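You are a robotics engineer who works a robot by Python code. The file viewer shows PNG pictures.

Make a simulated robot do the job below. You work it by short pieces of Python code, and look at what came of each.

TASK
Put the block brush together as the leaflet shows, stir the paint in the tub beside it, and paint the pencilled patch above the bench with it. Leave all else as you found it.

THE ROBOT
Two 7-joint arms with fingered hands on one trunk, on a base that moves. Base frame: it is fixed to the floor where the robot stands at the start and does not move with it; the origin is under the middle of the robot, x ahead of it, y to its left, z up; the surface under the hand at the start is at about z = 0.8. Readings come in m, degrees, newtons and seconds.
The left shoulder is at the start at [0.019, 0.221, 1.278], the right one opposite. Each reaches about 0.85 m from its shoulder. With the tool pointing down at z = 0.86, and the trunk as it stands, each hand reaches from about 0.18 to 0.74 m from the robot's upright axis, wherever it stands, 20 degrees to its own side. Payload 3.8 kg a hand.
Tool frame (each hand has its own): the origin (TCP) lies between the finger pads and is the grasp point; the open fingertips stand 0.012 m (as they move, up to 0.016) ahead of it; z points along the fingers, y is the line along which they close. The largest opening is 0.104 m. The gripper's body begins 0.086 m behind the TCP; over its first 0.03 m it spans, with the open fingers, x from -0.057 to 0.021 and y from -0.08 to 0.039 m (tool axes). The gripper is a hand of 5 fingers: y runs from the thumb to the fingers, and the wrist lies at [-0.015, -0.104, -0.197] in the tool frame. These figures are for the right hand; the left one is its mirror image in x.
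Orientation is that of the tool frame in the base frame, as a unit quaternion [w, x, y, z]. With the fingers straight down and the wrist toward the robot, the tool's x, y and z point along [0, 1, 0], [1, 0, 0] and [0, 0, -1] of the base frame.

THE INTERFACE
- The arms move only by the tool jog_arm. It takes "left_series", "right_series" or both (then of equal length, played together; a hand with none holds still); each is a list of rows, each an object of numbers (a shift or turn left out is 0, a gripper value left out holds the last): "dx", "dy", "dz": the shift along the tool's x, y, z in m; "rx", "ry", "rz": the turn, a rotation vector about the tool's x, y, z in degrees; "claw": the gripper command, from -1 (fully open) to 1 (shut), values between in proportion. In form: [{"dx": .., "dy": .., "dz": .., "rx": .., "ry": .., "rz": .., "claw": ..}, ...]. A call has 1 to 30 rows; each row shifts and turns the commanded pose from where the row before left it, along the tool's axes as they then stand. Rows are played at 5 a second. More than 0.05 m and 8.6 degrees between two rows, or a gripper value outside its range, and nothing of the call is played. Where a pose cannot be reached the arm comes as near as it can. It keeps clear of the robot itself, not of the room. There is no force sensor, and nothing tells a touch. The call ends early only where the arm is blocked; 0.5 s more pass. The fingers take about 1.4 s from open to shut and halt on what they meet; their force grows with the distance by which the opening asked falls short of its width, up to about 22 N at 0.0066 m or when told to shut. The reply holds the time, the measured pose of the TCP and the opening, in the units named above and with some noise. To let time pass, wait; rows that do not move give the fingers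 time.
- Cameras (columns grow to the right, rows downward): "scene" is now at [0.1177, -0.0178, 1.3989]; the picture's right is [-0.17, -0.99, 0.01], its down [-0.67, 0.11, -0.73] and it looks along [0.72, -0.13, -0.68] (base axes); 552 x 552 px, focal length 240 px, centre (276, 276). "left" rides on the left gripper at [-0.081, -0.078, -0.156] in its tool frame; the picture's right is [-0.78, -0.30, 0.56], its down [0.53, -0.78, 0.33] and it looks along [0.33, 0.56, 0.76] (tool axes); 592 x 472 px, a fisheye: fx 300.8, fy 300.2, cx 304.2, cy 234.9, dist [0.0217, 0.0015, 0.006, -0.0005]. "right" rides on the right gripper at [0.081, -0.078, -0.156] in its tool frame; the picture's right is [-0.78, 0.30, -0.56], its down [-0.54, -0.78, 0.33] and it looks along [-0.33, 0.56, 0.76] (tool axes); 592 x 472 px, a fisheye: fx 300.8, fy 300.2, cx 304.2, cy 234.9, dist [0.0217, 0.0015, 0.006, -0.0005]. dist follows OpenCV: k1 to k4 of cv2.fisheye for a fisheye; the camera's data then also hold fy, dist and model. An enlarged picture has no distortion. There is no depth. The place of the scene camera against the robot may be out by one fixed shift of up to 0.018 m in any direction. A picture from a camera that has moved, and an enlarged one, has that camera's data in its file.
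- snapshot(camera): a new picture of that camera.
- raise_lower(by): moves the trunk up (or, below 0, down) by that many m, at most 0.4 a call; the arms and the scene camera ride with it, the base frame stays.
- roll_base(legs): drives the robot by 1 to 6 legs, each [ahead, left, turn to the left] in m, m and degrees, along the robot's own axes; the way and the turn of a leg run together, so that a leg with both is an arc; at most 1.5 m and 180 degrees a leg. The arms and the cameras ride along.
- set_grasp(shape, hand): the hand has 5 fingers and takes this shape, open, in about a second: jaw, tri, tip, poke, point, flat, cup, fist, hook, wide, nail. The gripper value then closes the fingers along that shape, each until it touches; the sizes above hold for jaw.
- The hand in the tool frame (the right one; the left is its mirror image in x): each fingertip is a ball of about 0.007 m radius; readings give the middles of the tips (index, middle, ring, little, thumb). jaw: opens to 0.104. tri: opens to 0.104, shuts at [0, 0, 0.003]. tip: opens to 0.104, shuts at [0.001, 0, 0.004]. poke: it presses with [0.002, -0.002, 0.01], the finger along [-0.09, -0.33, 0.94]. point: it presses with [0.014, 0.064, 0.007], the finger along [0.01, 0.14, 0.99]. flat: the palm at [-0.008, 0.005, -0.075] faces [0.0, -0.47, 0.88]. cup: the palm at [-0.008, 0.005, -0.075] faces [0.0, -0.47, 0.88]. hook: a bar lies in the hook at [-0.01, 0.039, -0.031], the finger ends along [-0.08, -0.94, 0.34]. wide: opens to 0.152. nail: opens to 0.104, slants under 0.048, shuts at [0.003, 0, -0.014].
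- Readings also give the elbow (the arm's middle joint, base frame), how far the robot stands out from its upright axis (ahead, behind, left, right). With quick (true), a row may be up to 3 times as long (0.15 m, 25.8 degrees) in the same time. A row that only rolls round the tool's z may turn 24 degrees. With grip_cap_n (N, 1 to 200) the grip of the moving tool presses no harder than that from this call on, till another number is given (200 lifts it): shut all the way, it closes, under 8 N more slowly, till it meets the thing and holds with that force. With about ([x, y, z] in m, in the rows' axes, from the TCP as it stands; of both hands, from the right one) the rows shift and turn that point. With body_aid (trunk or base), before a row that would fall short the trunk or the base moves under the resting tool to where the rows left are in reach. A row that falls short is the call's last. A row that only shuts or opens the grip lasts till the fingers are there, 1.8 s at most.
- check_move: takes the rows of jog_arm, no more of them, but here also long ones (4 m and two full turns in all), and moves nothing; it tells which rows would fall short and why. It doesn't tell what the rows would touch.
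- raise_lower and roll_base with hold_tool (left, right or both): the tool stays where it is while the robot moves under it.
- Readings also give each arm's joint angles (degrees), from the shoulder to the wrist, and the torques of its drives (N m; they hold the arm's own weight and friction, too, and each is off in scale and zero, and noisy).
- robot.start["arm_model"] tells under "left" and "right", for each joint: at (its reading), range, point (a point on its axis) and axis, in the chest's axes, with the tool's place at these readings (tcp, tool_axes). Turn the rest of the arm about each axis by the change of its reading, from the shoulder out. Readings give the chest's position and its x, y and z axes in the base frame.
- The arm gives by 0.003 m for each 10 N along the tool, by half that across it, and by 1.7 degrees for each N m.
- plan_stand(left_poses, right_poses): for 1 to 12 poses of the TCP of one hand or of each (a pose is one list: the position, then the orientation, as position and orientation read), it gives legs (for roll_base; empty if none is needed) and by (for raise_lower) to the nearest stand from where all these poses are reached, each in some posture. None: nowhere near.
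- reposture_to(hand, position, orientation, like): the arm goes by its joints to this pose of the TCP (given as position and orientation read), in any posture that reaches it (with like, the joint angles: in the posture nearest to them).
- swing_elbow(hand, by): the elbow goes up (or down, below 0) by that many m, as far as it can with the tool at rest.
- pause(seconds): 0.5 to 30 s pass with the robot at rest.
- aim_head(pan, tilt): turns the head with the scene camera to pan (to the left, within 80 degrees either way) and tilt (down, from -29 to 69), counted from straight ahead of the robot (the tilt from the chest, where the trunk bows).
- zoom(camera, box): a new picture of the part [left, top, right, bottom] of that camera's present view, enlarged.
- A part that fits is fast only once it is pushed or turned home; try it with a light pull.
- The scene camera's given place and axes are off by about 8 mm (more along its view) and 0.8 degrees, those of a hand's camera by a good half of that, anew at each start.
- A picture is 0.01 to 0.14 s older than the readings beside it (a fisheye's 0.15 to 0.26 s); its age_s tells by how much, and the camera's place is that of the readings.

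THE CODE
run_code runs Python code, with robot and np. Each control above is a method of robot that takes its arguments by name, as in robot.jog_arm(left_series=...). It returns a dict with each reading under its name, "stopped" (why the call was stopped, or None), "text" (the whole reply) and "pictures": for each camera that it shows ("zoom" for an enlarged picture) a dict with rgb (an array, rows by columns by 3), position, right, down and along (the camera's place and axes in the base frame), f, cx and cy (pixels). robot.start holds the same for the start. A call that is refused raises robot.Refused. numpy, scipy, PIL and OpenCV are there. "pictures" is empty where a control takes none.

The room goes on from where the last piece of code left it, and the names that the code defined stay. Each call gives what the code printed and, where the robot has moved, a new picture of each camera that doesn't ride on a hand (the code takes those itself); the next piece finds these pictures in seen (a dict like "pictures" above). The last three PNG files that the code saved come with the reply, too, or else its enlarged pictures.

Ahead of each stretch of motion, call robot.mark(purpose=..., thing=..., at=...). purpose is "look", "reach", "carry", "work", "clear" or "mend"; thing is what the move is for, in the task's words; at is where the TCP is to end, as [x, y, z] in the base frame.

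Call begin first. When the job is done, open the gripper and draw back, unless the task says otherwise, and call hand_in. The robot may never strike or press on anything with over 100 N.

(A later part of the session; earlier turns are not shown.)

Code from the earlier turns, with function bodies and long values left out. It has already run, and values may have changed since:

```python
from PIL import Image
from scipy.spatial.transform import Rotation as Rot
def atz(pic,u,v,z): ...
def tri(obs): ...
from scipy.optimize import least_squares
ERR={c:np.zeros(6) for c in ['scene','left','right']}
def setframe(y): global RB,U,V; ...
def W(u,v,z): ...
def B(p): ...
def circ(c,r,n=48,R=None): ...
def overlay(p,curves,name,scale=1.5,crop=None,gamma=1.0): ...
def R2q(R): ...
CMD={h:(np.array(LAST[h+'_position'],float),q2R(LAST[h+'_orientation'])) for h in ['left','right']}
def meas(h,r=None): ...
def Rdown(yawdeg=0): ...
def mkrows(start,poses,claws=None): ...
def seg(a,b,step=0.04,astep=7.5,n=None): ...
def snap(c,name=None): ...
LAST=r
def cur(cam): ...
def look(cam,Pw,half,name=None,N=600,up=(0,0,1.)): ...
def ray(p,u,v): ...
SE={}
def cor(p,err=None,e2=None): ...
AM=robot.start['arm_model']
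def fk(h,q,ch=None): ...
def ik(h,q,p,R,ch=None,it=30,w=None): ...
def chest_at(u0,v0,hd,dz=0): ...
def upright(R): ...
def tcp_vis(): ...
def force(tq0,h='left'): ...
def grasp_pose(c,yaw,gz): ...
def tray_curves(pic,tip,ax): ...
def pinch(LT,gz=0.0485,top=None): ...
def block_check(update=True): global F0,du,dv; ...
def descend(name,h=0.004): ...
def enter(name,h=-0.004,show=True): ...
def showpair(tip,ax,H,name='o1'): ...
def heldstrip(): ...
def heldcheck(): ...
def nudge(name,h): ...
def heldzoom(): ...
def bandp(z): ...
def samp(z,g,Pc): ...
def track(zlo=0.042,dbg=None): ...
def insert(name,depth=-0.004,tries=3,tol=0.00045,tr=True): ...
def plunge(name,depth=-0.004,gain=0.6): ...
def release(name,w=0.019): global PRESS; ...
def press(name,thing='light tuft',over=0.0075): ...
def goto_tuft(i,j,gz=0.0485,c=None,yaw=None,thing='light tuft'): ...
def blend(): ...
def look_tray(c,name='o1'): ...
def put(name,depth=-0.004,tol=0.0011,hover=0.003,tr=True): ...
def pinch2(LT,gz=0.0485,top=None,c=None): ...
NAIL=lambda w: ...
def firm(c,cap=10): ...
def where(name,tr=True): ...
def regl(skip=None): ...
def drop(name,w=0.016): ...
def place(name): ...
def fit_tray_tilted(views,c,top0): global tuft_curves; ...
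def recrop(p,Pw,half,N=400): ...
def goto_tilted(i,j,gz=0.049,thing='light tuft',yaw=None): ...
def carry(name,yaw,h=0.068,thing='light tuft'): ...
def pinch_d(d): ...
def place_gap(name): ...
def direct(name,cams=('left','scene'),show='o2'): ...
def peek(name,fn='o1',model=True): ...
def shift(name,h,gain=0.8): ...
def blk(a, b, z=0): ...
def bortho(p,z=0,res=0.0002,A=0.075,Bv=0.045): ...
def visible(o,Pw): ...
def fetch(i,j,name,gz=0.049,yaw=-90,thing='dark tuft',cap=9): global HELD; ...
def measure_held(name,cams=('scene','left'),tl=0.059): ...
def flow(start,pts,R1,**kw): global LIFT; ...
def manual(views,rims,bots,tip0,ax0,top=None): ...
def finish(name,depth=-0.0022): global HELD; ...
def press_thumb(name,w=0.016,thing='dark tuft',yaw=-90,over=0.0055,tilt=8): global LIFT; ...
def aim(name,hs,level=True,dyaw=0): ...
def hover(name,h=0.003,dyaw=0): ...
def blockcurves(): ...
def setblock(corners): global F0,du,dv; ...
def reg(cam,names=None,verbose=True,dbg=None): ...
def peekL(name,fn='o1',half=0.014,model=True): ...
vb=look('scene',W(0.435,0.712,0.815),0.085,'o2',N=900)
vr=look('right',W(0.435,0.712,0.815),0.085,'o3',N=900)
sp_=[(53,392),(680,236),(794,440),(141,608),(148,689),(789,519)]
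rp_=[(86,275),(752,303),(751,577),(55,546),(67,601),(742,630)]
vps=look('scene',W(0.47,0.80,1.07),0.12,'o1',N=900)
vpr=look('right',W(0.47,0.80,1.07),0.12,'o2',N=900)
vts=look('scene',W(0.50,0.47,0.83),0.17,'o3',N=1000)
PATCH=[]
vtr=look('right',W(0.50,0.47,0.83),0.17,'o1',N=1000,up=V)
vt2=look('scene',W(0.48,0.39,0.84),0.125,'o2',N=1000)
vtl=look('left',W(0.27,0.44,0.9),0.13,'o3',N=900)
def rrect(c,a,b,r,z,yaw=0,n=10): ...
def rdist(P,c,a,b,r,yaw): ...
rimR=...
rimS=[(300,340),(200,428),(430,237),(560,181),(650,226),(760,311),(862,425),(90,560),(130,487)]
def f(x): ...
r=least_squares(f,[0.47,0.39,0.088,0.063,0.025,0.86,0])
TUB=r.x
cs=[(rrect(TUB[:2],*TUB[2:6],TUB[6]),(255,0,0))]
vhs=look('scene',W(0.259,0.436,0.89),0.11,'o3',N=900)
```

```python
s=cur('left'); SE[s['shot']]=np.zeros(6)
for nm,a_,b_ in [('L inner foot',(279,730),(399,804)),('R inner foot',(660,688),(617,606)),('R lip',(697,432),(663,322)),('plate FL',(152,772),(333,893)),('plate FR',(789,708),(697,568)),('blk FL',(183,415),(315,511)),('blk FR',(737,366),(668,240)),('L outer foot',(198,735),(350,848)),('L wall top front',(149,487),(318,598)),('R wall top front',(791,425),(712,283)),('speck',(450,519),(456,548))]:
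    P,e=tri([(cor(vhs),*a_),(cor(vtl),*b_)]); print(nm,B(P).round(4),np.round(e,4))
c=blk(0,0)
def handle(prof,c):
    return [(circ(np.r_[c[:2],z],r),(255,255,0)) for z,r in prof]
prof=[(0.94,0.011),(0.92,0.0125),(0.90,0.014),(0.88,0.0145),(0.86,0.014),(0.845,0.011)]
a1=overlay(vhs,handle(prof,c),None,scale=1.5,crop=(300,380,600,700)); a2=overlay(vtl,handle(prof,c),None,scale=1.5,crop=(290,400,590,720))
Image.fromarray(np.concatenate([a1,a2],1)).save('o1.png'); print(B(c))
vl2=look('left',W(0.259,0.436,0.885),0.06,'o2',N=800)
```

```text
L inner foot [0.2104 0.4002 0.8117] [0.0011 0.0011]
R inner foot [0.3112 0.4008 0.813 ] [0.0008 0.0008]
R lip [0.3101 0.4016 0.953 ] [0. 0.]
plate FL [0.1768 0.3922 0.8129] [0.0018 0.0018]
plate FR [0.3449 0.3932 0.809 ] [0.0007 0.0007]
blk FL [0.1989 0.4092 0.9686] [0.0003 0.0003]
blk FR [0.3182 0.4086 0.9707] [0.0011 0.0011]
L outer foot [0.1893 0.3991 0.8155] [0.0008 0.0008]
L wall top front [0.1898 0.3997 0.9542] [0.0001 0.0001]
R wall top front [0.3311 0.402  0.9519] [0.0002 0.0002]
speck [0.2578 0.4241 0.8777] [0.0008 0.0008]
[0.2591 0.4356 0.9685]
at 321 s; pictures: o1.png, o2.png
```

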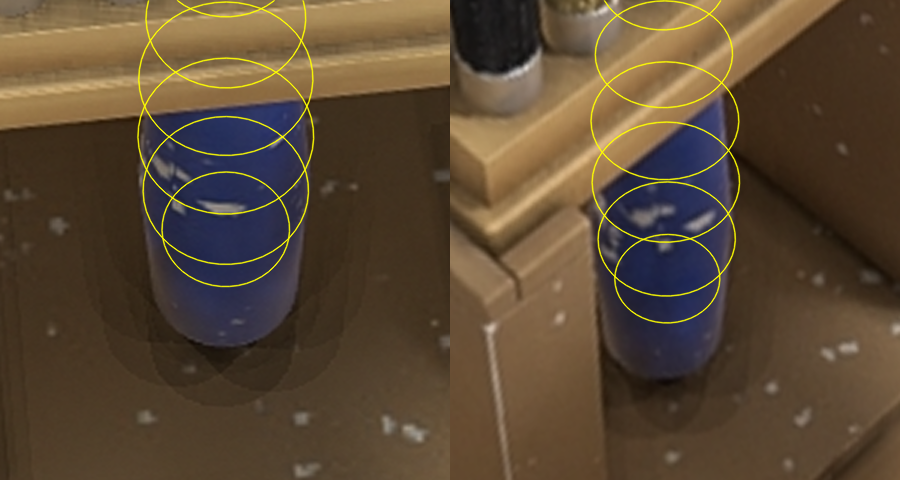

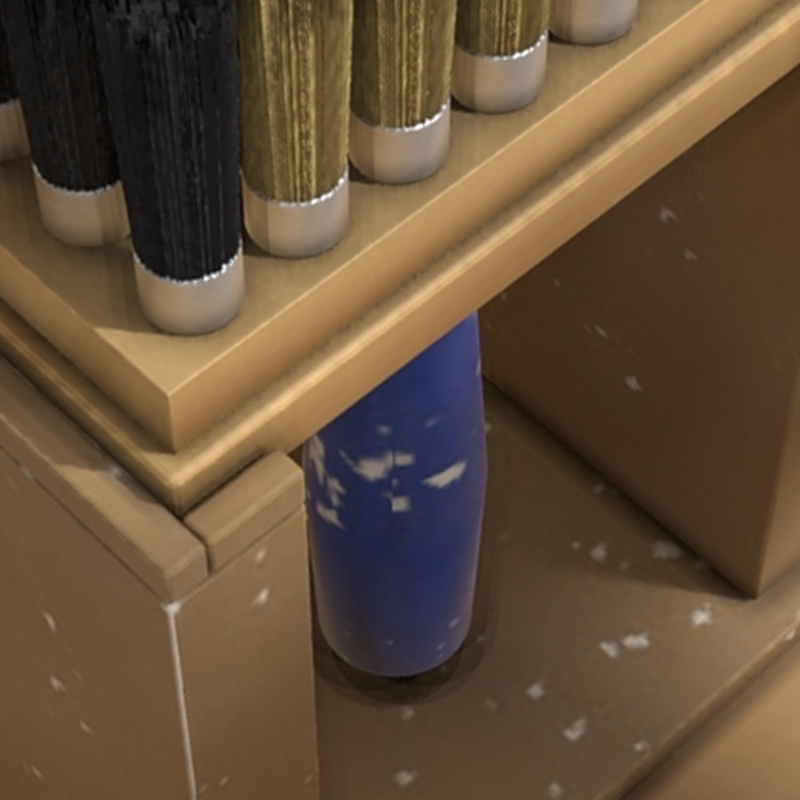

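```python
p,R=meas('right'); CMD['right']=CMD.get('right',(p,R))
print(B(CMD['right'][0]),B(p))
def grid(p,R,x=0):
    cs=[]
    for y in np.arange(-0.08,0.081,0.02): cs.append((p+np.array([[x,y,-0.12],[x,y,0.02]])@R.T,(255,255,0) if abs(y)>1e-6 else (255,0,0)))
    for z in np.arange(-0.12,0.021,0.02): cs.append((p+np.array([[x,-0.08,z],[x,0.08,z]])@R.T,(255,255,0) if abs(z)>1e-6 else (255,0,0)))
    return cs
vh1=look('scene',p+R@[0,-0.02,-0.07],0.15,N=900); overlay(vh1,grid(p,R,0.006),'o1',scale=1,gamma=0.6)
snap('left','o2')
pl,Rl=meas('left'); vh2=look('scene',pl+Rl@[0,-0.01,-0.05],0.10,N=900); overlay(vh2,grid(pl,Rl,-0.003),'o3',scale=1,gamma=0.6)
```

```text
[0.5284 0.476  1.2433] [0.5287 0.4757 1.2433]
at 321 s; pictures: o1.png, o2.png, o3.png
```

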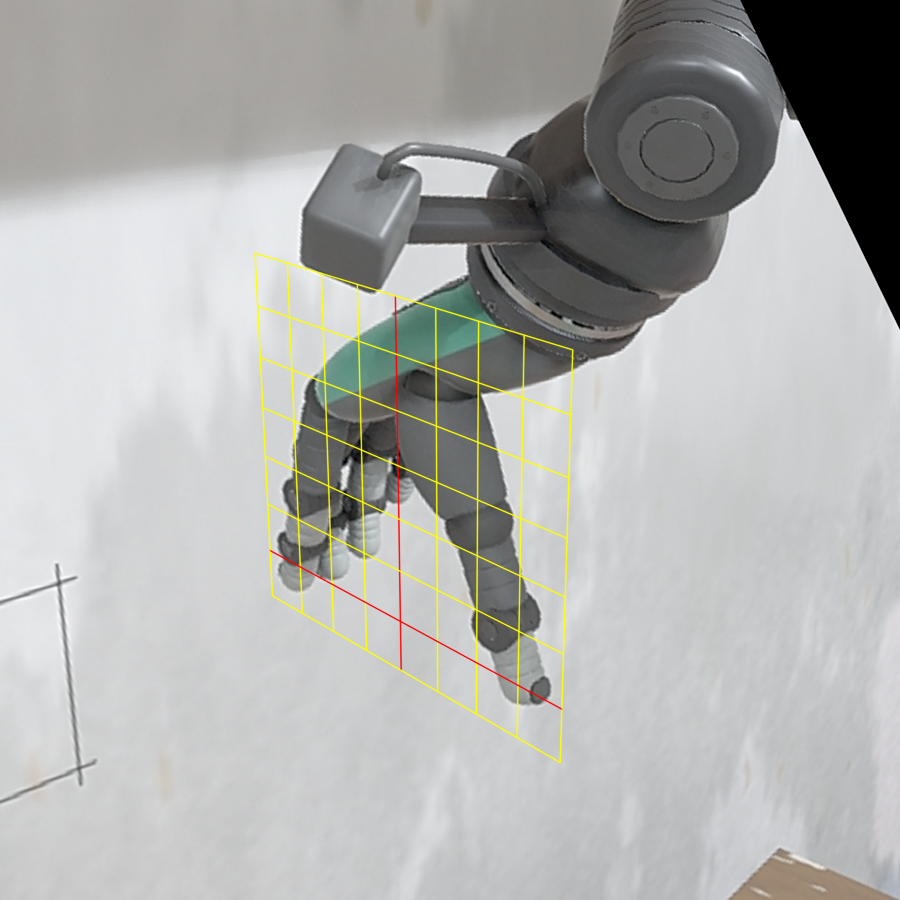

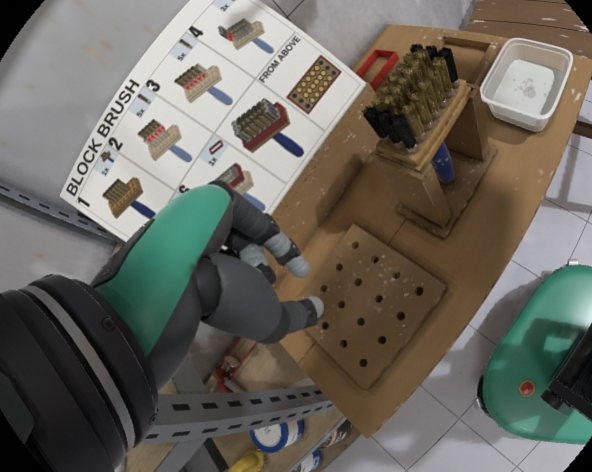

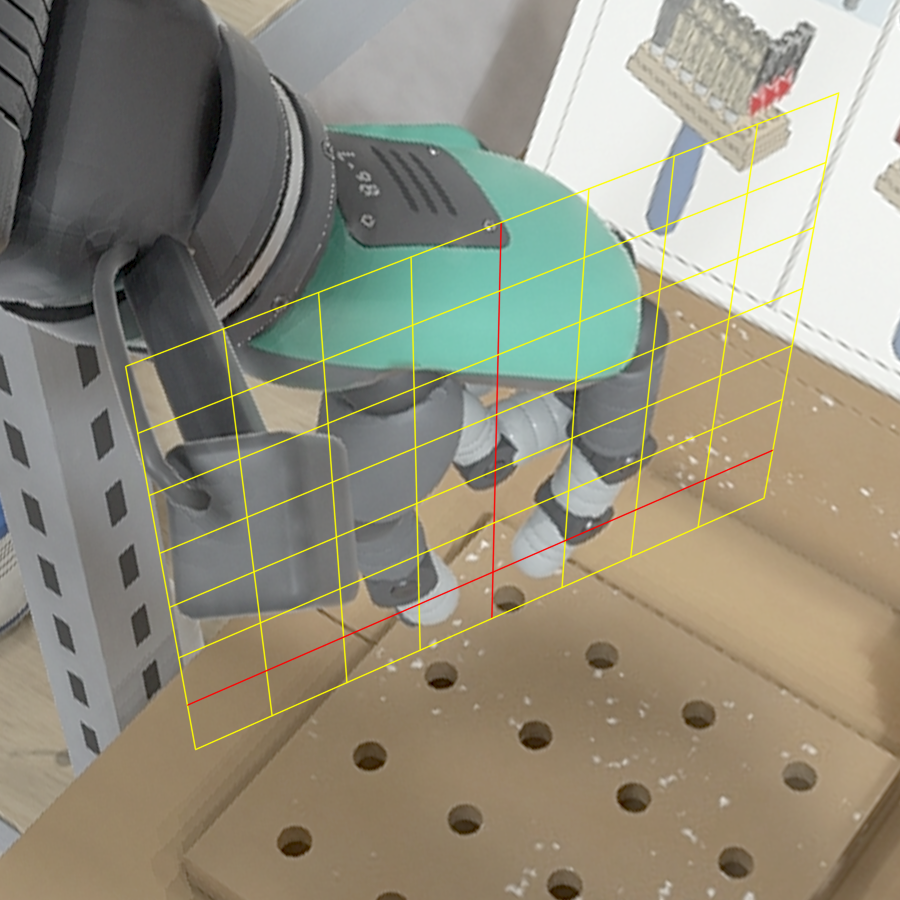

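```python
p,R=meas('right')
va=look('scene',p+R@[0,0,-0.04],0.085,N=760); vb2=look('right',p+R@[0,0,-0.04],0.085,N=760)
g_=lambda v:(255*(v['rgb']/255.)**0.55).astype(np.uint8)
Image.fromarray(np.concatenate([g_(va),g_(vb2)],1)).save('o1.png')
vc=look('scene',pl+Rl@[0,0,-0.04],0.07,N=760); vd=look('left',pl+Rl@[0,0,-0.04],0.07,N=760)
Image.fromarray(np.concatenate([g_(vc),g_(vd)],1)).save('o2.png')
```

```text
at 321 s; pictures: o1.png, o2.png
```

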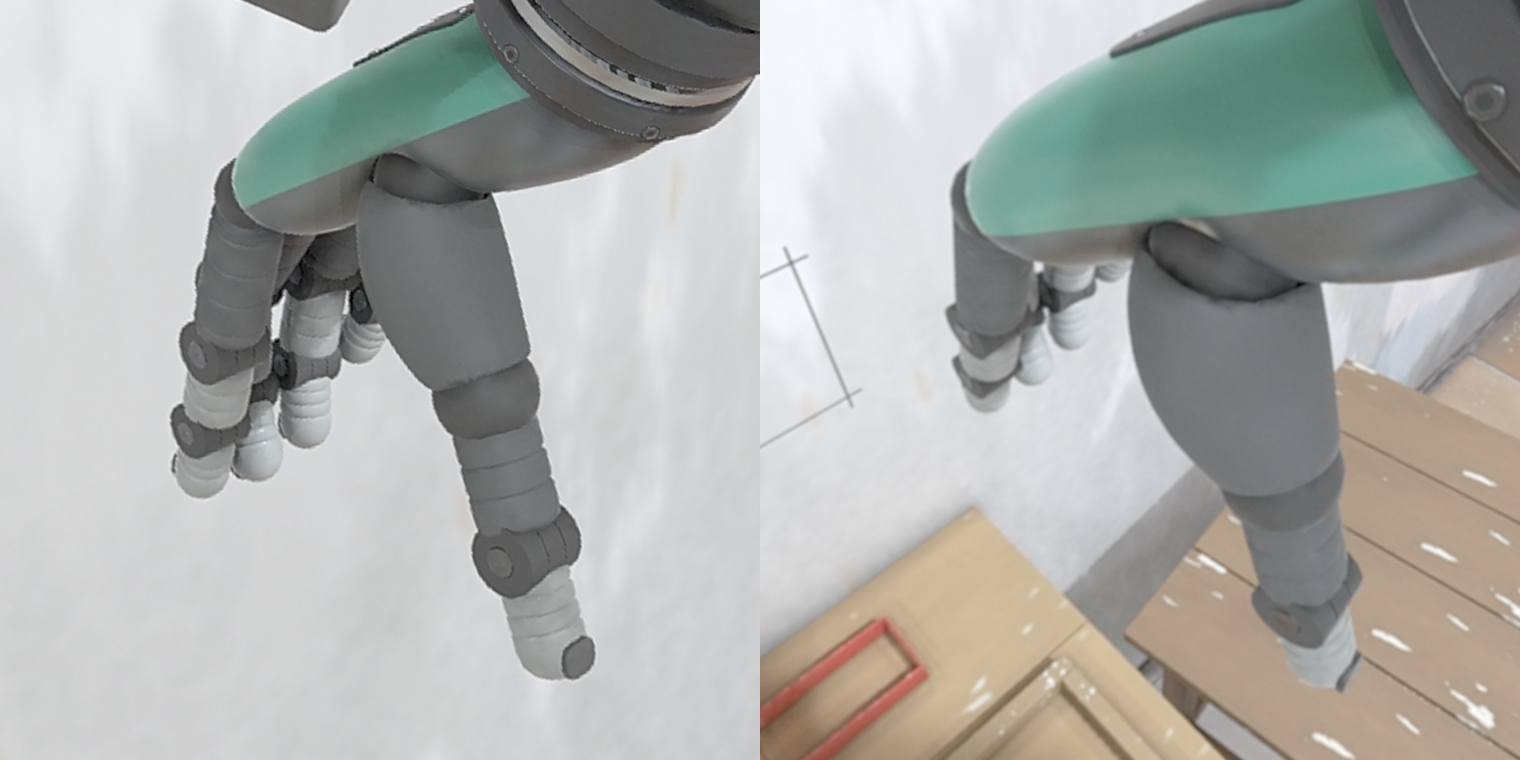

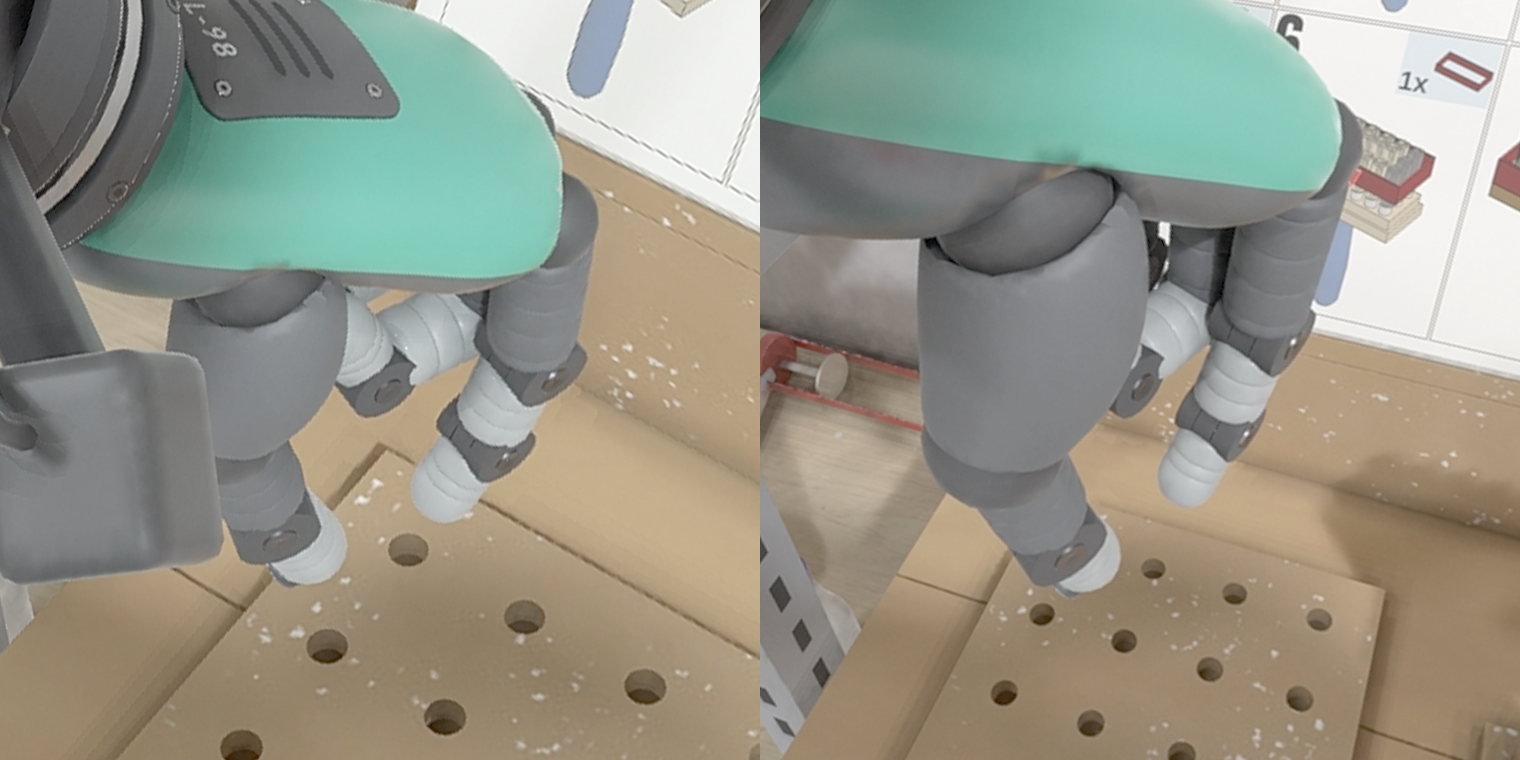

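```python
def inplane(v,px,p,R,x):
    o,d=ray(cor(v),*px); o=R.T@(o-p); d=R.T@d; return (o+d*(x-o[0])/d[0])*1e3
for nm,a_,b_ in [('tip',(548,645),(557,660)),('IP',(527,550),(548,605)),('MCP',(487,395),(524,478)),('base',(432,190),(462,262)),('i tip',(202,472),(226,392)),('DIP',(210,430),(225,372)),('PIP',(225,350),(232,325)),('iMCP',(255,195),(235,200))]:
    P,e=tri([(cor(va),*a_),(cor(vb2),*b_)]); print('R',nm,(R.T@(P-p)*1e3).round(1),np.round(e[0]*1e3,1))
for nm,a_,b_ in [('tip',(315,553),(330,563)),('IP',(275,527),(302,545)),('MCP',(250,450),(240,455)),('base',(255,290),(268,215)),('i tip',(443,490),(428,475)),('DIP',(487,443),(460,420)),('PIP',(530,365),(502,330)),('iMCP',(550,220),(545,150))]:
    P,e=tri([(cor(vc),*a_),(cor(vd),*b_)]); print('L',nm,(Rl.T@(P-pl)*1e3).round(1),np.round(e[0]*1e3,1))
print(LAST['left_fingertips'],LAST['right_fingertips'])
s=cur('scene'); q=cor(s)
for nm,px in [('foot',(395,512)),('foot2',(478,490)),('base front',(265,503)),('base FR',(340,525)),('rackfoot',(188,484))]: print(nm,B(atz(q,*px,0.0)).round(3),B(atz(q,*px,0.25)).round(3))
for px in [(113,474),(410,415),(342,287)]: print('bench',B(atz(q,*px,0.8086)).round(3))
vls=look('scene',W(0.318,0.67,1.0),0.22,'o1',N=800); vlr=look('right',W(0.318,0.67,1.0),0.22,'o2',N=800)
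vcam=look('scene',p+R@[0.081,-0.078,-0.156],0.05,N=600); overlay(vcam,[((p+R@[0.081,-0.078,-0.156])[None],(255,0,0))],'o3',scale=1,gamma=0.6)
```

```text
R tip [  4.9 -60.7  -0.6] 0.1
R IP [  6.9 -55.6 -21.9] 0.0
R MCP [  7.7 -44.  -53.6] 0.4
R base [ 11.  -29.  -94.6] 0.3
R i tip [ 9.3 56.2  1.1] 0.2
R DIP [ 11.   50.3 -13. ] 0.0
R PIP [ 11.5  41.4 -36.8] 0.6
R iMCP [ 12.3  28.1 -78.9] 0.0
L tip [  1.1 -14.    7.4] 0.2
L IP [ -4.8 -25.2 -17.1] 0.4
L MCP [  4.6 -26.9 -34.5] 3.0
L base [ -15.6  -32.1 -101.3] 0.6
L i tip [-2.6 12.7 -1.1] 0.9
L DIP [ -3.5  21.6 -12.4] 1.3
L PIP [ -7.7  27.3 -37.9] 1.4
L iMCP [-11.1  27.3 -80.9] 0.6
[[-0.0011, 0.0145, 0.0043], [0.0092, -0.004, -0.0471], [0.0257, -0.007, -0.0549], [0.0358, -0.0076, -0.0616], [0.0006, -0.0163, 0.0038]] [[0.0051, 0.0575, 0.0024], [-0.0109, 0.0592, 0.0044], [-0.0277, 0.0593, 0.0001], [-0.0428, 0.0571, -0.0183], [-0.0003, -0.0591, 0.0017]]
foot [ 0.771  0.149 -0.   ] [0.68  0.144 0.25 ]
foot2 [1.194 0.153 0.   ] [1.032 0.147 0.25 ]
base front [0.205 0.273 0.   ] [0.209 0.247 0.25 ]
base FR [0.516 0.151 0.   ] [0.467 0.145 0.25 ]
rackfoot [-0.146  0.398  0.   ] [-0.083  0.351  0.25 ]
bench [-0.11   0.292  0.809]
bench [0.611 0.294 0.809]
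bench [0.614 0.782 0.809]
at 321 s; pictures: o1.png, o2.png, o3.png
```

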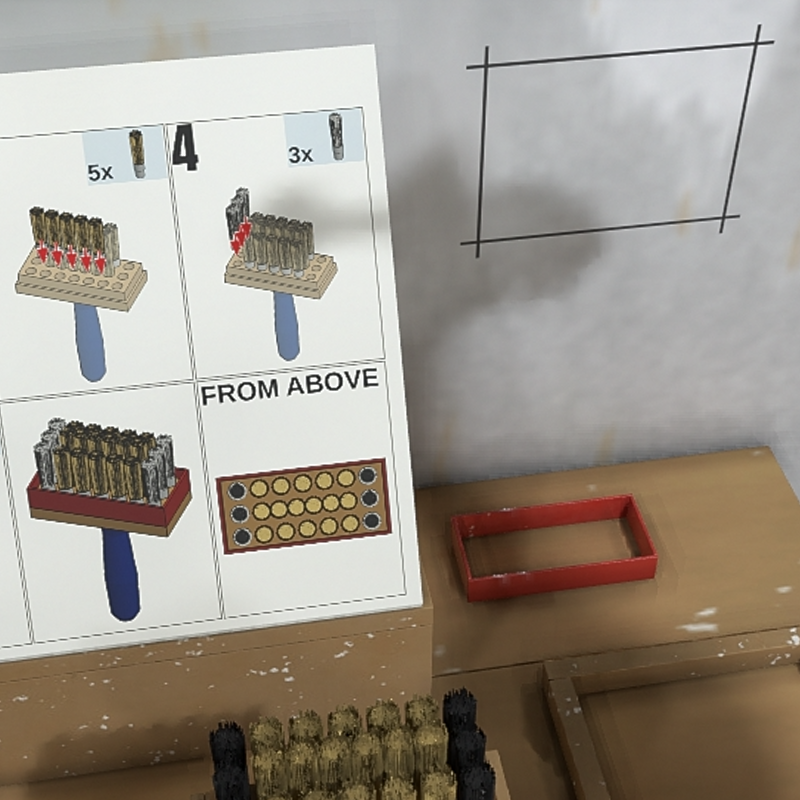

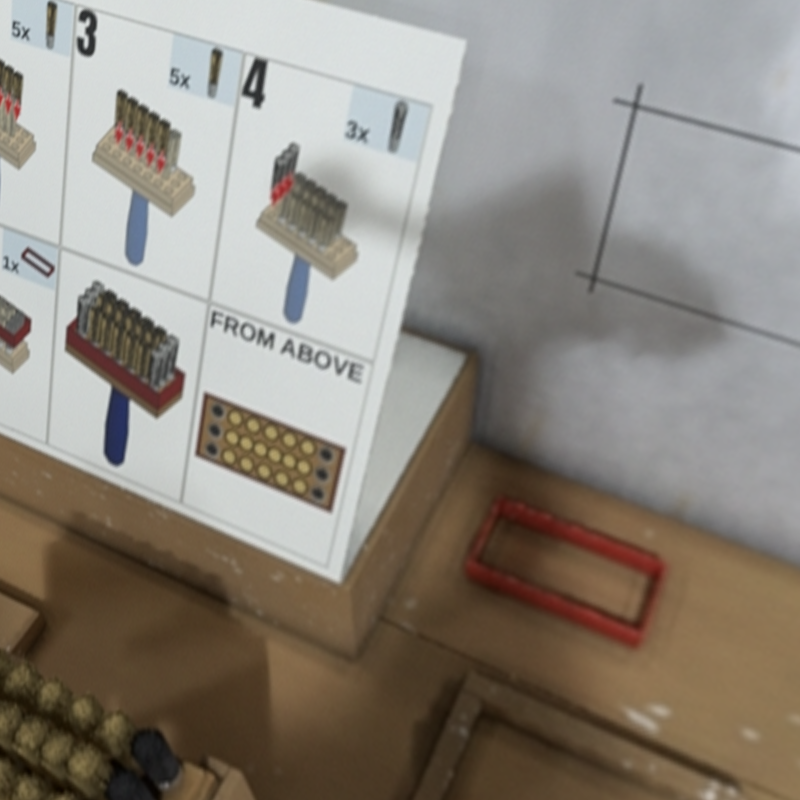

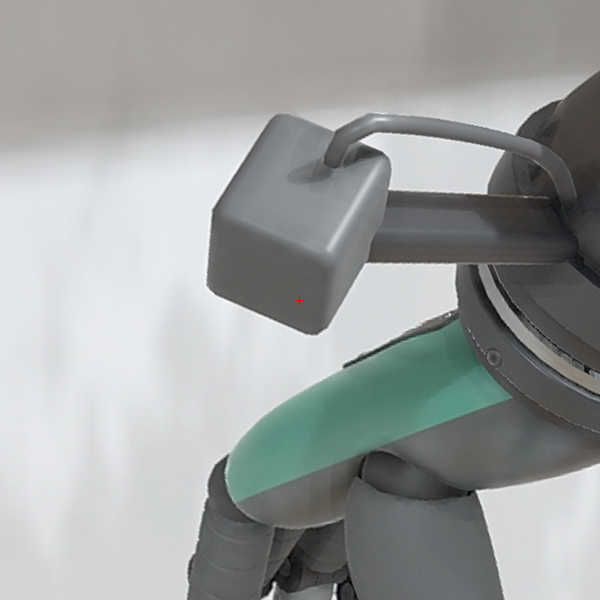

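```python
for nm,a_,b_ in [('board TR',(374,45),(466,42)),('board BR',(422,606),(342,582)),('box',(433,614),(343,595))]:
    P,e=tri([(cor(vls),*a_),(cor(vlr),*b_)]); print(nm,B(P).round(4),np.round(e,4))
print(np.array(AM['right']['range']).tolist())
tp,tR,pts,axs=fk('right',LAST['right_joint angles']); print('j7 axis in tool',(tR.T@axs[6]).round(3)); print('pts in tool',((pts-tp)@tR).round(3)[3:]); print('pts',np.array([B(x) for x in pts]).round(3))
Zv=np.array([0,0,1.])
def Rxz(x,z):
    x=np.array(x,float); z=np.array(z,float); return np.stack([x,np.cross(z,x),z],1)
def rot(ax,deg): return Rot.from_rotvec(np.array(ax,float)*np.radians(deg)).as_matrix()
AL=10
RG=rot([0,1,0],AL)   # tool orientation in the brush frame (x = bristles, z = across the short side)
print((Rxz(Zv,V)@RG).round(2), B((Rxz(Zv,V)@RG)[:,2]))
R_band=rot(V,8)@Rdown(0); print(B(R_band[:,2]))
R_h=Rxz(Zv,V)@RG; R_t=Rxz(-Zv,V)@RG; R_w=Rxz(V,-U)@RG; R_wa=Rxz(V,-Zv)@RG
def chest2(u0,v0,turn,dz): return chest_at(u0,v0,21.69+turn,dz)
def sim(q,start,wps,ch,h='right',show=True):
    worst=0
    for nm,p_,R_ in wps:
        ps=seg(start,(p_,R_)); start=(p_,R_); me=0; mm=999
        for p,R in ps:
            q,e=ik(h,q,p,R,ch); me=max(me,e); rng=np.array(AM[h]['range']); mm=min(mm,np.minimum(q-rng[:,0],rng[:,1]-q).min())
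        pts=fk(h,q,ch)[2]; worst=max(worst,me)
        if show: print('%-8s'%nm,q.round(0),'err %.3f margin %.0f'%(me,mm),'elbow',B(pts[3]).round(2),'wrist',B(pts[5]).round(2))
    return q,worst
ch=chest2(0.27,0.02,25,0); q0=np.array(LAST['right_joint angles']); tp,tR,_,_=fk('right',q0,ch); U_,_,Vt=np.linalg.svd(tR); st=(tp,U_@Vt); print(B(tp))
seq=[('above',W(0.425,0.709,0.9),R_band),('band',W(0.425,0.709,0.826),R_band),('up',W(0.40,0.6,1.05),R_band),('over',W(0.256,0.436,1.05),R_band),('on',W(0.256,0.436,0.976),R_band),('off',W(0.256,0.436,1.06),R_band),
 ('mid',W(0.27,0.33,1.04),Rxz(-U,V)@rot([1,0,0],0)),('pre',W(0.259,0.36,0.915),R_h),('handle',W(0.259,0.436,0.915),R_h),('out',W(0.259,0.35,0.94),R_h)]
q,_=sim(q0,st,seq,ch); st2=seq[-1][1:]
for sg in (1,-1):
    print('roll',sg); sim(q,st2,[('r90',W(0.40,0.36,1.05),Rxz(sg*U,V)@RG),('r180',W(0.47,0.386,1.0),R_t),('tub',W(0.47,0.386,0.92),R_t),('up',W(0.47,0.386,1.0),R_t),('w0',W(0.50,0.55,1.07),Rxz(sg*U,V)@RG),('wall',W(0.52,0.685,1.07),R_w if sg>0 else R_wa),('wallL',W(0.41,0.685,1.07),R_w if sg>0 else R_wa)],ch)
```

```text
board TR [0.3168 0.74   1.1762] [0.0002 0.0002]
board BR [0.3177 0.594  0.915 ] [0.0002 0.0002]
box [0.3224 0.5865 0.9162] [0.0003 0.0003]
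[[-66.0, 170.0], [-23.0, 147.0], [-147.0, 147.0], [2.0, 144.0], [-164.0, 164.0], [-115.0, 115.0], [-172.0, 172.0]]
j7 axis in tool [-0.     0.602  0.799]
pts in tool [[-0.154 -0.401 -0.232]
 [-0.125 -0.296 -0.228]
 [-0.015 -0.104 -0.197]
 [-0.015 -0.071 -0.153]]
pts [[0.353 0.011 1.359]
 [0.422 0.011 1.359]
 [0.502 0.021 1.394]
 [0.683 0.075 1.477]
 [0.654 0.18  1.473]
 [0.544 0.371 1.442]
 [0.544 0.404 1.398]]
[[-0.16  0.37  0.92]
 [-0.06 -0.93  0.36]
 [ 0.98  0.    0.17]] [-0.      0.9848  0.1736]
[-0.1392  0.     -0.9903]
[0.364  0.5954 1.1502]
above    [-64. 132.  17.  82.  56. -15.  99.] err 0.020 margin 2 elbow [0.57 0.4  1.33] wrist [0.47 0.61 1.1 ]
band     [-64. 139.  13.  76.  16. -11. 146.] err 0.157 margin 2 elbow [0.54 0.41 1.34] wrist [0.45 0.63 1.12]
up       [-21. 145. -10. 119.  59. -18. 111.] err 0.065 margin 2 elbow [0.57 0.31 1.49] wrist [0.44 0.5  1.24]
over     [-32. 145.  27. 142.  59. -55. 134.] err 0.000 margin 2 elbow [0.54 0.34 1.47] wrist [0.3  0.33 1.24]
on       [-50. 145.  28. 138.  42. -61. 143.] err 0.000 margin 2 elbow [0.52 0.39 1.41] wrist [0.3  0.33 1.17]
off      [-32. 141.  30. 142.  61. -59. 130.] err 0.002 margin 2 elbow [0.56 0.34 1.46] wrist [0.3  0.33 1.25]
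mid      [ -52.  -21.  -12.  110. -162.  -77. -170.] err 0.560 margin 2 elbow [ 0.45 -0.1   1.09] wrist [0.3  0.13 0.91]
pre      [ -23.  -21.  -23.   79. -128.  -93. -150.] err 0.219 margin 2 elbow [0.39 0.01 1.02] wrist [0.15 0.17 0.87]
handle   [ -12.  -20.  -17.   76. -124.  -88. -152.] err 0.000 margin 2 elbow [0.38 0.05 1.01] wrist [0.15 0.24 0.87]
out      [ -27.  -21.  -26.   86. -129.  -93. -154.] err 0.000 margin 2 elbow [ 0.4  -0.01  1.03] wrist [0.15 0.16 0.89]
roll 1
r90      [ -64.   10.  -29.  142.  -66.  -67. -121.] err 0.198 margin 2 elbow [ 0.61 -0.08  1.14] wrist [0.35 0.11 1.04]
r180     [ -56.  -21.   39.  142.  107.  -55. -170.] err 0.229 margin 2 elbow [ 0.48 -0.11  1.11] wrist [0.58 0.2  1.05]
tub      [ -47.  -21.   40.  127.  104.  -60. -170.] err 0.067 margin 2 elbow [ 0.47 -0.08  1.08] wrist [0.59 0.21 0.98]
up       [ -56.  -21.   39.  142.  107.  -55. -170.] err 0.047 margin 2 elbow [ 0.48 -0.11  1.11] wrist [0.58 0.2  1.05]
w0       [ -20.   18.   18.  142.   -4.  -80. -147.] err 0.131 margin 2 elbow [0.58 0.1  1.01] wrist [0.45 0.37 1.16]
wall     [  11.   48.   29.   73.   90.  -98. -170.] err 0.454 margin 2 elbow [0.64 0.28 1.1 ] wrist [0.71 0.6  1.17]
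wallL    [  14.   46.   16.   83.   90.  -87. -170.] err 0.434 margin 2 elbow [0.63 0.29 1.09] wrist [0.6  0.6  1.17]
roll -1
r90      [ -59.   -9.    5.  124. -162.  -66. -170.] err 0.135 margin 2 elbow [ 0.52 -0.1   1.11] wrist [0.45 0.17 0.94]
r180     [ -64.   15.   40.  129. -162.  -55. -170.] err 0.421 margin 2 elbow [ 0.65 -0.05  1.14] wrist [0.64 0.27 1.05]
tub      [ -64.   15.   25.  116. -162.  -51. -170.] err 0.443 margin 2 elbow [ 0.64 -0.05  1.14] wrist [0.62 0.21 0.94]
up       [ -64.   15.   40.  129. -162.  -55. -170.] err 0.425 margin 2 elbow [ 0.65 -0.05  1.14] wrist [0.64 0.27 1.05]
w0       [ -31.    9.   25.  112. -162.  -43. -170.] err 0.376 margin 2 elbow [0.57 0.03 1.02] wrist [0.55 0.36 0.97]
wall     [  68.   61.  -59.   82. -139.  113.  -54.] err 0.380 margin 2 elbow [0.62 0.38 1.22] wrist [0.42 0.64 1.26]
wallL    [  87.   48.  -85.   75. -125.  113.  -41.] err 0.010 margin 2 elbow [0.55 0.41 1.26] wrist [0.31 0.64 1.26]
at 321 s; pictures: none, as the robot has not moved
```

```python
RNG=np.array(AM['right']['range'])
def ikp(h,q,p,R,ch,qref=None,it=60,gain=0.3):
    q=np.array(q,float); rng=np.array(AM[h]['range']); mid=rng.mean(1); half=(rng[:,1]-rng[:,0])/2
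    for k in range(it):
        tp,tR,pts,axs=fk(h,q,ch); U_,_,Vt=np.linalg.svd(tR); tR=U_@Vt
        e=np.concatenate([p-tp,0.3*Rot.from_matrix(R@tR.T).as_rotvec()])
        J=np.concatenate([np.cross(axs,tp-pts).T,0.3*axs.T]); Ji=J.T@np.linalg.inv(J@J.T+1e-4*np.eye(6))
        g=-(((q-mid)/half)**5)*40 if qref is None else (np.array(qref)-q)
        dq=np.degrees(Ji@e)+(gain if k<it-8 else 0)*(np.eye(7)-Ji@J)@g
        q=np.clip(q+dq*min(1,15/max(1e-9,np.abs(dq).max())),rng[:,0]+2,rng[:,1]-2)
    return q,np.linalg.norm(e)
rs=np.random.RandomState(0)
def sols(p,R,ch,n=14,h='right'):
    out=[]
    for _ in range(n):
        q0=np.array([rs.uniform(-20,80),rs.uniform(0,70),rs.uniform(-50,50),90,rs.uniform(-140,140),rs.choice([-60,60]),rs.uniform(-140,140)])
        q,e=ikp(h,q0,p,R,ch)
        if e<0.001 and not any(np.abs(q-o).max()<25 for o in out): out.append(q)
    return out
ch=chest2(0.27,0.02,25,0)
for nm,p_,R_ in [('band',W(0.425,0.709,0.826),R_band),('on',W(0.256,0.436,0.976),R_band),('handle',W(0.259,0.436,0.915),R_h),('tub',W(0.47,0.386,0.92),R_t),('wallR',W(0.52,0.685,1.07),R_w),('wallL',W(0.41,0.685,1.07),R_w),('wallA',W(0.46,0.685,1.07),R_wa)]:
    for q in sols(p_,R_,ch):
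        pts=fk('right',q,ch)[2]; print('%-7s'%nm,q.round(0),'elbow',B(pts[3]).round(2),'wrist',B(pts[5]).round(2))
```

```text
band    [ 21.  42. -19.  71.  32. -48.  34.] elbow [0.59 0.3  1.08] wrist [0.47 0.6  1.02]
band    [ 55.  60. -82.  71.  47. -31.  64.] elbow [0.62 0.36 1.18] wrist [0.47 0.6  1.02]
band    [ 22.  12.  21.  71.  10. -57.   2.] elbow [0.47 0.28 1.02] wrist [0.47 0.6  1.02]
on      [ 48.  61. -70. 138.  25. -90. 100.] elbow [0.63 0.35 1.17] wrist [0.3  0.33 1.17]
on      [ -5.   7. -16. 138. -14. -96.  40.] elbow [0.49 0.14 0.99] wrist [0.3  0.33 1.17]
on      [  -7.   -0.  -14.  138.  161.   94. -147.] elbow [0.46 0.11 0.99] wrist [0.3  0.33 1.17]
on      [  70.   62.  -92.  138. -150.   86.  -72.] elbow [0.62 0.37 1.22] wrist [0.3  0.33 1.17]
handle  [ -8.  -9. -30.  76.  70.  97.  23.] elbow [0.41 0.09 0.99] wrist [0.15 0.24 0.87]
handle  [  -8.  -10.  -29.   76. -110.  -97. -157.] elbow [0.41 0.09 0.99] wrist [0.15 0.24 0.87]
tub     [-13.  91. -74. 126. -94. -75.  61.] elbow [0.73 0.26 1.25] wrist [0.57 0.19 0.97]
tub     [ -16.   91.  -71.  126.   86.   75. -119.] elbow [0.73 0.26 1.25] wrist [0.57 0.19 0.97]
tub     [-59.  -9.  28. 126. -57.  43. -17.] elbow [ 0.54 -0.1   1.11] wrist [0.57 0.19 0.97]
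tub     [-63.  -2.  25. 126. 133. -38. 156.] elbow [ 0.57 -0.09  1.13] wrist [0.57 0.19 0.97]
tub     [ 150.   89.  123.  126.   86.   76. -119.] elbow [0.73 0.26 1.25] wrist [0.57 0.19 0.97]
wallR   [ -52.  112.    9.   58.    9.   69. -112.] elbow [0.66 0.35 1.32] wrist [0.71 0.64 1.17]
wallR   [ 27.  73. -20.  58. -53.  80. -87.] elbow [0.68 0.31 1.2 ] wrist [0.71 0.64 1.17]
wallR   [ 22.  64.  -0.  58. 110. -87.  97.] elbow [0.67 0.31 1.17] wrist [0.71 0.64 1.17]
wallR   [ -56.  130.  -19.   58. -135.  -77.   53.] elbow [0.6  0.38 1.35] wrist [0.71 0.64 1.17]
wallR   [ 43.  79. -49.  58. -40.  75. -91.] elbow [0.69 0.31 1.23] wrist [0.71 0.64 1.17]
wallL   [ 22.  54.   1.  74. 100. -81. 112.] elbow [0.64 0.31 1.13] wrist [0.6  0.64 1.17]
wallL   [ 28.  69. -22.  74. -60.  68. -73.] elbow [0.67 0.31 1.19] wrist [0.6  0.64 1.17]
wallL   [ 104.    9.  124.   74.  105.   97. -135.] elbow [0.41 0.42 1.32] wrist [0.6  0.64 1.17]
wallL   [  31.   29.   28.   74.   65. -104.  109.] elbow [0.54 0.33 1.07] wrist [0.6  0.64 1.17]
wallA   [ 105.   54. -112.   80. -111.  103.  -39.] elbow [0.58 0.4  1.31] wrist [0.36 0.64 1.26]
wallA   [  57.  -14.   39.   80.  102.   96. -110.] elbow [0.31 0.34 1.13] wrist [0.36 0.64 1.26]
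wallA   [  55.  -11.   34.   80.  -73. -100.   71.] elbow [0.32 0.34 1.12] wrist [0.36 0.64 1.26]
wallA   [-53. 139.  30.  80.  92. -86. 144.] elbow [0.54 0.39 1.39] wrist [0.36 0.64 1.26]
wallA   [-53. 140.  28.  80. -86.  85. -36.] elbow [0.53 0.39 1.39] wrist [0.36 0.64 1.26]
at 321 s; pictures: none, as the robot has not moved
```

```python
def run(u0,v0,turn,dz,show=True):
    ch=chest2(u0,v0,turn,dz)
    q,e=ikp('right',[-8,-9,-30,76,70,97,23],W(0.259,0.436,0.915),R_h,ch,qref=[0,20,-45,80,70,90,30]); 
    if show: print('handle',q.round(0),round(e,4))
    seq=[('out',W(0.259,0.35,0.94),R_h),('r90',W(0.38,0.37,1.05),Rxz(U,V)@RG),('r180',W(0.47,0.386,1.0),R_t),('tub',W(0.47,0.386,0.92),R_t),('up',W(0.47,0.386,1.0),R_t),('wall0',W(0.50,0.62,1.07),R_w),('wall',W(0.52,0.685,1.07),R_w),('wallL',W(0.41,0.685,1.07),R_w),('wall0',W(0.45,0.62,1.07),R_w),('up',W(0.47,0.386,1.0),R_t),('tub',W(0.47,0.386,0.92),R_t)]
    sim(q,(W(0.259,0.436,0.915),R_h),seq,ch,show=show)
    q,e=ikp('right',[21,42,-19,71,32,-48,34],W(0.425,0.709,0.826),R_band,ch,qref=[21,42,-19,71,32,-48,34]); print('band',q.round(0),round(e,4))
    sim(q,(W(0.425,0.709,0.826),R_band),[('over',W(0.256,0.436,1.05),R_band),('on',W(0.256,0.436,0.976),R_band)],ch)
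for a in [(0.27,0.02,25,0.0),(0.25,0.0,25,0.05),(0.27,0.04,12,0.04)]:
    print(a); run(*a)
```

```text
(0.27, 0.02, 25, 0.0)
handle [ -3.  -3. -39.  76.  80. 104.  21.] 0.0
out      [-13.  -2. -46.  86.  74. 111.  17.] err 0.000 margin 4 elbow [0.46 0.07 0.99] wrist [0.15 0.16 0.89]
r90      [-44.  19. -33. 142. 121.  85.  58.] err 0.144 margin 2 elbow [ 0.61 -0.    1.06] wrist [0.32 0.16 1.06]
r180     [-64.  -7.  32. 142. 124. -38. 170.] err 0.246 margin 2 elbow [ 0.55 -0.11  1.14] wrist [0.57 0.21 1.05]
tub      [-59.  -8.  28. 126. 124. -43. 163.] err 0.000 margin 2 elbow [ 0.54 -0.1   1.11] wrist [0.57 0.19 0.97]
up       [-64.  -7.  32. 142. 124. -38. 170.] err 0.043 margin 2 elbow [ 0.55 -0.11  1.14] wrist [0.57 0.21 1.05]
wall0    [-12.  63.  26.  83. 114. -80. 105.] err 0.007 margin 2 elbow [0.71 0.24 1.15] wrist [0.69 0.57 1.17]
wall     [ 22.  65.  -4.  58. 113. -86.  97.] err 0.000 margin 29 elbow [0.67 0.31 1.17] wrist [0.71 0.64 1.17]
wallL    [ 23.  61.  -8.  74. 109. -75. 110.] err 0.000 margin 34 elbow [0.66 0.31 1.15] wrist [0.6  0.64 1.17]
wall0    [-14.  68.  19.  89. 118. -70. 108.] err 0.000 margin 44 elbow [0.71 0.25 1.18] wrist [0.64 0.57 1.17]
up       [-64.  -7.  32. 142. 124. -38. 170.] err 0.043 margin 2 elbow [ 0.55 -0.11  1.14] wrist [0.57 0.21 1.05]
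tub      [-59.  -8.  28. 126. 124. -43. 163.] err 0.000 margin 2 elbow [ 0.54 -0.1   1.11] wrist [0.57 0.19 0.97]
band [ 21.  42. -19.  71.  32. -48.  34.] 0.0
over     [  21.   37.  -28.  142.   15. -112.   70.] err 0.000 margin 2 elbow [0.57 0.3  1.06] wrist [0.3  0.33 1.24]
on       [ 11.  41. -32. 138.   8. -98.  73.] err 0.000 margin 4 elbow [0.6  0.26 1.05] wrist [0.3  0.33 1.17]
(0.25, 0.0, 25, 0.05)
handle [  1.  -3. -36.  63.  84. 102.  31.] 0.0
out      [-11.  -2. -42.  76.  78. 109.  26.] err 0.000 margin 6 elbow [0.43 0.06 1.04] wrist [0.15 0.16 0.89]
r90      [-45.  19. -22. 142. 129.  77.  64.] err 0.084 margin 2 elbow [ 0.6  -0.02  1.12] wrist [0.33 0.17 1.1 ]
r180     [-62.   0.  31. 130. 131. -37. 166.] err 0.150 margin 2 elbow [ 0.56 -0.11  1.18] wrist [0.57 0.19 1.05]
tub      [-53.  -1.  28. 113. 131. -43. 156.] err 0.000 margin 8 elbow [ 0.54 -0.09  1.14] wrist [0.57 0.19 0.97]
up       [-62.   0.  31. 130. 131. -37. 166.] err 0.000 margin 4 elbow [ 0.56 -0.11  1.18] wrist [0.57 0.19 1.05]
wall0    [ -1.  61.  14.  69. 112. -82.  96.] err 0.000 margin 7 elbow [0.67 0.24 1.19] wrist [0.69 0.57 1.17]
wall     [ 39.  57.  -9.  36. 102. -91.  85.] err 0.000 margin 24 elbow [0.61 0.33 1.22] wrist [0.71 0.64 1.17]
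wallL    [ 29.  54.  -8.  59. 103. -79. 101.] err 0.000 margin 29 elbow [0.61 0.31 1.18] wrist [0.6  0.64 1.17]
wall0    [ -1.  62.   9.  77. 113. -74. 101.] err 0.000 margin 39 elbow [0.67 0.24 1.19] wrist [0.64 0.57 1.17]
up       [-64.   4.  29. 130. 136. -35. 162.] err 0.002 margin 2 elbow [ 0.58 -0.1   1.19] wrist [0.57 0.2  1.05]
tub      [-54.   2.  26. 113. 136. -41. 153.] err 0.000 margin 7 elbow [ 0.56 -0.08  1.14] wrist [0.57 0.19 0.97]
band [ 28.  37. -21.  53.  37. -38.  24.] 0.0
over     [  9.  40. -23. 139.  12. -99.  67.] err 0.000 margin 5 elbow [0.58 0.24 1.1 ] wrist [0.3  0.33 1.24]
on       [  1.  41. -26. 132.   5. -86.  70.] err 0.000 margin 8 elbow [0.6  0.21 1.1 ] wrist [0.3  0.33 1.17]
(0.27, 0.04, 12, 0.04)
handle [  2. -11. -44.  56.  77. 101.  31.] 0.0
out      [-11.  -8. -51.  70.  72. 106.  26.] err 0.000 margin 9 elbow [0.43 0.05 1.03] wrist [0.15 0.16 0.89]
r90      [-37.  14. -39. 142. 122.  76.  54.] err 0.047 margin 2 elbow [ 0.57 -0.04  1.08] wrist [0.32 0.18 1.12]
r180     [-64.  28.  16. 134. 156. -21. 142.] err 0.160 margin 2 elbow [ 0.67 -0.08  1.19] wrist [0.57 0.2  1.05]
tub      [-55.  23.   8. 118. 155. -28. 137.] err 0.000 margin 5 elbow [ 0.64 -0.07  1.15] wrist [0.57 0.19 0.97]
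up       [-64.  26.  16. 134. 153. -21. 145.] err 0.016 margin 2 elbow [ 0.66 -0.08  1.19] wrist [0.57 0.2  1.05]
wall0    [ 25.  60. -19.  75. 114. -76. 101.] err 0.000 margin 3 elbow [0.71 0.24 1.19] wrist [0.69 0.57 1.17]
wall     [ 48.  48. -26.  46. 105. -86.  92.] err 0.000 margin 29 elbow [0.65 0.31 1.2 ] wrist [0.71 0.64 1.17]
wallL    [ 44.  45. -29.  62. 102. -76. 105.] err 0.000 margin 33 elbow [0.64 0.31 1.17] wrist [0.6  0.64 1.17]
wall0    [ 26.  58. -20.  81. 110. -72. 107.] err 0.000 margin 41 elbow [0.7  0.25 1.18] wrist [0.64 0.57 1.17]
up       [-64.  26.  16. 134. 152. -21. 146.] err 0.016 margin 2 elbow [ 0.66 -0.08  1.19] wrist [0.57 0.2  1.05]
tub      [-55.  22.   9. 118. 151. -29. 140.] err 0.000 margin 6 elbow [ 0.64 -0.08  1.15] wrist [0.57 0.19 0.97]
band [ 36.  24. -29.  53.  28. -42.  25.] 0.0
over     [  20.   23.  -39.  134.    3. -105.   59.] err 0.000 margin 10 elbow [0.55 0.23 1.06] wrist [0.3  0.33 1.24]
on       [ 12.  26. -42. 128.  -2. -91.  63.] err 0.000 margin 13 elbow [0.58 0.2  1.06] wrist [0.3  0.33 1.17]
at 321 s; pictures: none, as the robot has not moved
```

```python
def PO(p,R): return [float(x) for x in np.r_[p,R2q(R)]]
P_={'band':(W(0.425,0.709,0.826),R_band),'on':(W(0.256,0.436,0.976),R_band),'over':(W(0.256,0.436,1.05),R_band),'pre':(W(0.259,0.38,0.915),R_h),'handle':(W(0.259,0.436,0.915),R_h),'lift':(W(0.259,0.436,1.06),R_h),'tub':(W(0.47,0.386,0.92),R_t),'tubup':(W(0.47,0.386,0.99),R_t),'wR':(W(0.52,0.685,1.07),R_w),'wL':(W(0.41,0.685,1.07),R_w)}
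for ks in [list(P_),['band','on','over'],['pre','handle','lift'],['tub','tubup','wR','wL'],['band','on','over','pre','handle','lift']]:
    r=robot.plan_stand(right_poses=[PO(*P_[k]) for k in ks]); print(ks,{k:v for k,v in r.items() if k not in('pictures',)})
```

```text
['band', 'on', 'over', 'pre', 'handle', 'lift', 'tub', 'tubup', 'wR', 'wL'] {'stopped': None, 'text': 'legs: [[-0.15, -0.375, 0.0], [0.0, 0.0, 90.0]]\nby: -0.1', 'legs': [[-0.15, -0.375, 0.0], [0.0, 0.0, 90.0]], 'by': -0.1}
['band', 'on', 'over'] {'stopped': None, 'text': 'legs: []\nby: -0.4', 'legs': [], 'by': -0.4}
['pre', 'handle', 'lift'] {'stopped': None, 'text': 'legs: []\nby: -0.2', 'legs': [], 'by': -0.2}
['tub', 'tubup', 'wR', 'wL'] {'stopped': None, 'text': 'legs: [[0.15, 0.075, 0.0], [0.0, 0.0, 15.0]]\nby: -0.3', 'legs': [[0.15, 0.075, 0.0], [0.0, 0.0, 15.0]], 'by': -0.3}
['band', 'on', 'over', 'pre', 'handle', 'lift'] {'stopped': None, 'text': 'legs: []\nby: -0.3', 'legs': [], 'by': -0.3}
at 321 s; pictures: scene
```

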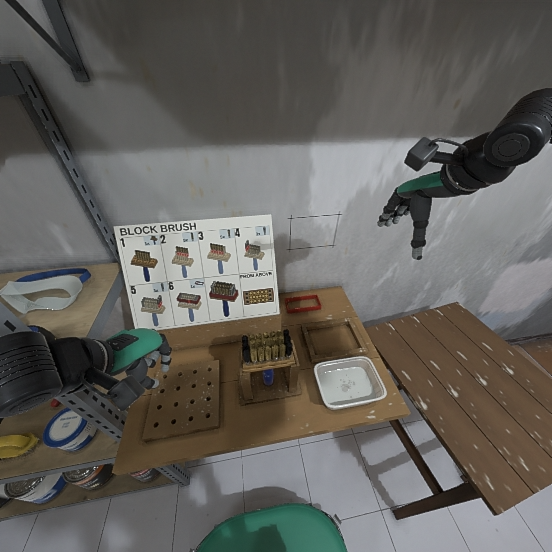

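```python
def cm(poses,h='right'):
    r=robot.check_move(**{h+'_series':mkrows(CMD[h],poses)}); return r['text']
for k in P_:
    r=robot.plan_stand(right_poses=[PO(*P_[k])]); print(k,r['legs'],r['by'])
for k in ('pre','handle','lift','tub'): print(k,cm([P_[k]]))
```

```text
band [[0.075, 0.0, 0.0]] -0.2
on [] 0.0
over [] 0.0
pre [] -0.2
handle [] -0.2
lift [] 0.0
tub [] 0.0
tubup [] 0.0
wR [[0.15, -0.075, 0.0]] -0.3
wL [[0.075, 0.0, 0.0], [0.0, 0.0, 15.0]] -0.2
pre right hand would fall short: row 1 (row 1: joint 7 at its end (1 is at the shoulder); short by 0.108 m and 31.0 degrees; the last pose is in reach with the trunk moved by -0.15 m; with body_aid the robot looks for a place from which the rows are in reach)
right fingertips at the last pose, as now bent (base frame): [[0.473, -0.154, 0.922], [0.477, -0.154, 0.906], [0.476, -0.154, 0.888], [0.461, -0.158, 0.87], [0.43, -0.046, 0.916]]
handle right hand would fall short: row 1 (row 1: joint 1, 7 at its end (1 is at the shoulder); short by 0.233 m and 69.0 degrees; another posture of the arm reaches the last pose; with body_aid the robot looks for a place from which the rows are in reach)
right fingertips at the last pose, as now bent (base frame): [[0.525, -0.134, 0.922], [0.529, -0.133, 0.906], [0.528, -0.134, 0.888], [0.513, -0.138, 0.87], [0.482, -0.025, 0.916]]
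lift right hand would fall short: row 1 (row 1: joint 1, 7 at its end (1 is at the shoulder); short by 0.157 m and 60.0 degrees; another posture of the arm reaches the last pose; with body_aid the robot looks for a place from which the rows are in reach)
right fingertips at the last pose, as now bent (base frame): [[0.525, -0.134, 1.067], [0.529, -0.133, 1.051], [0.528, -0.133, 1.033], [0.512, -0.138, 1.015], [0.482, -0.025, 1.061]]
tub every row is in reach
right fingertips at the last pose, as now bent (base frame): [[0.514, -0.24, 0.915], [0.517, -0.238, 0.931], [0.516, -0.238, 0.949], [0.502, -0.246, 0.967], [0.557, -0.349, 0.921]]
at 321 s; pictures: scene
```

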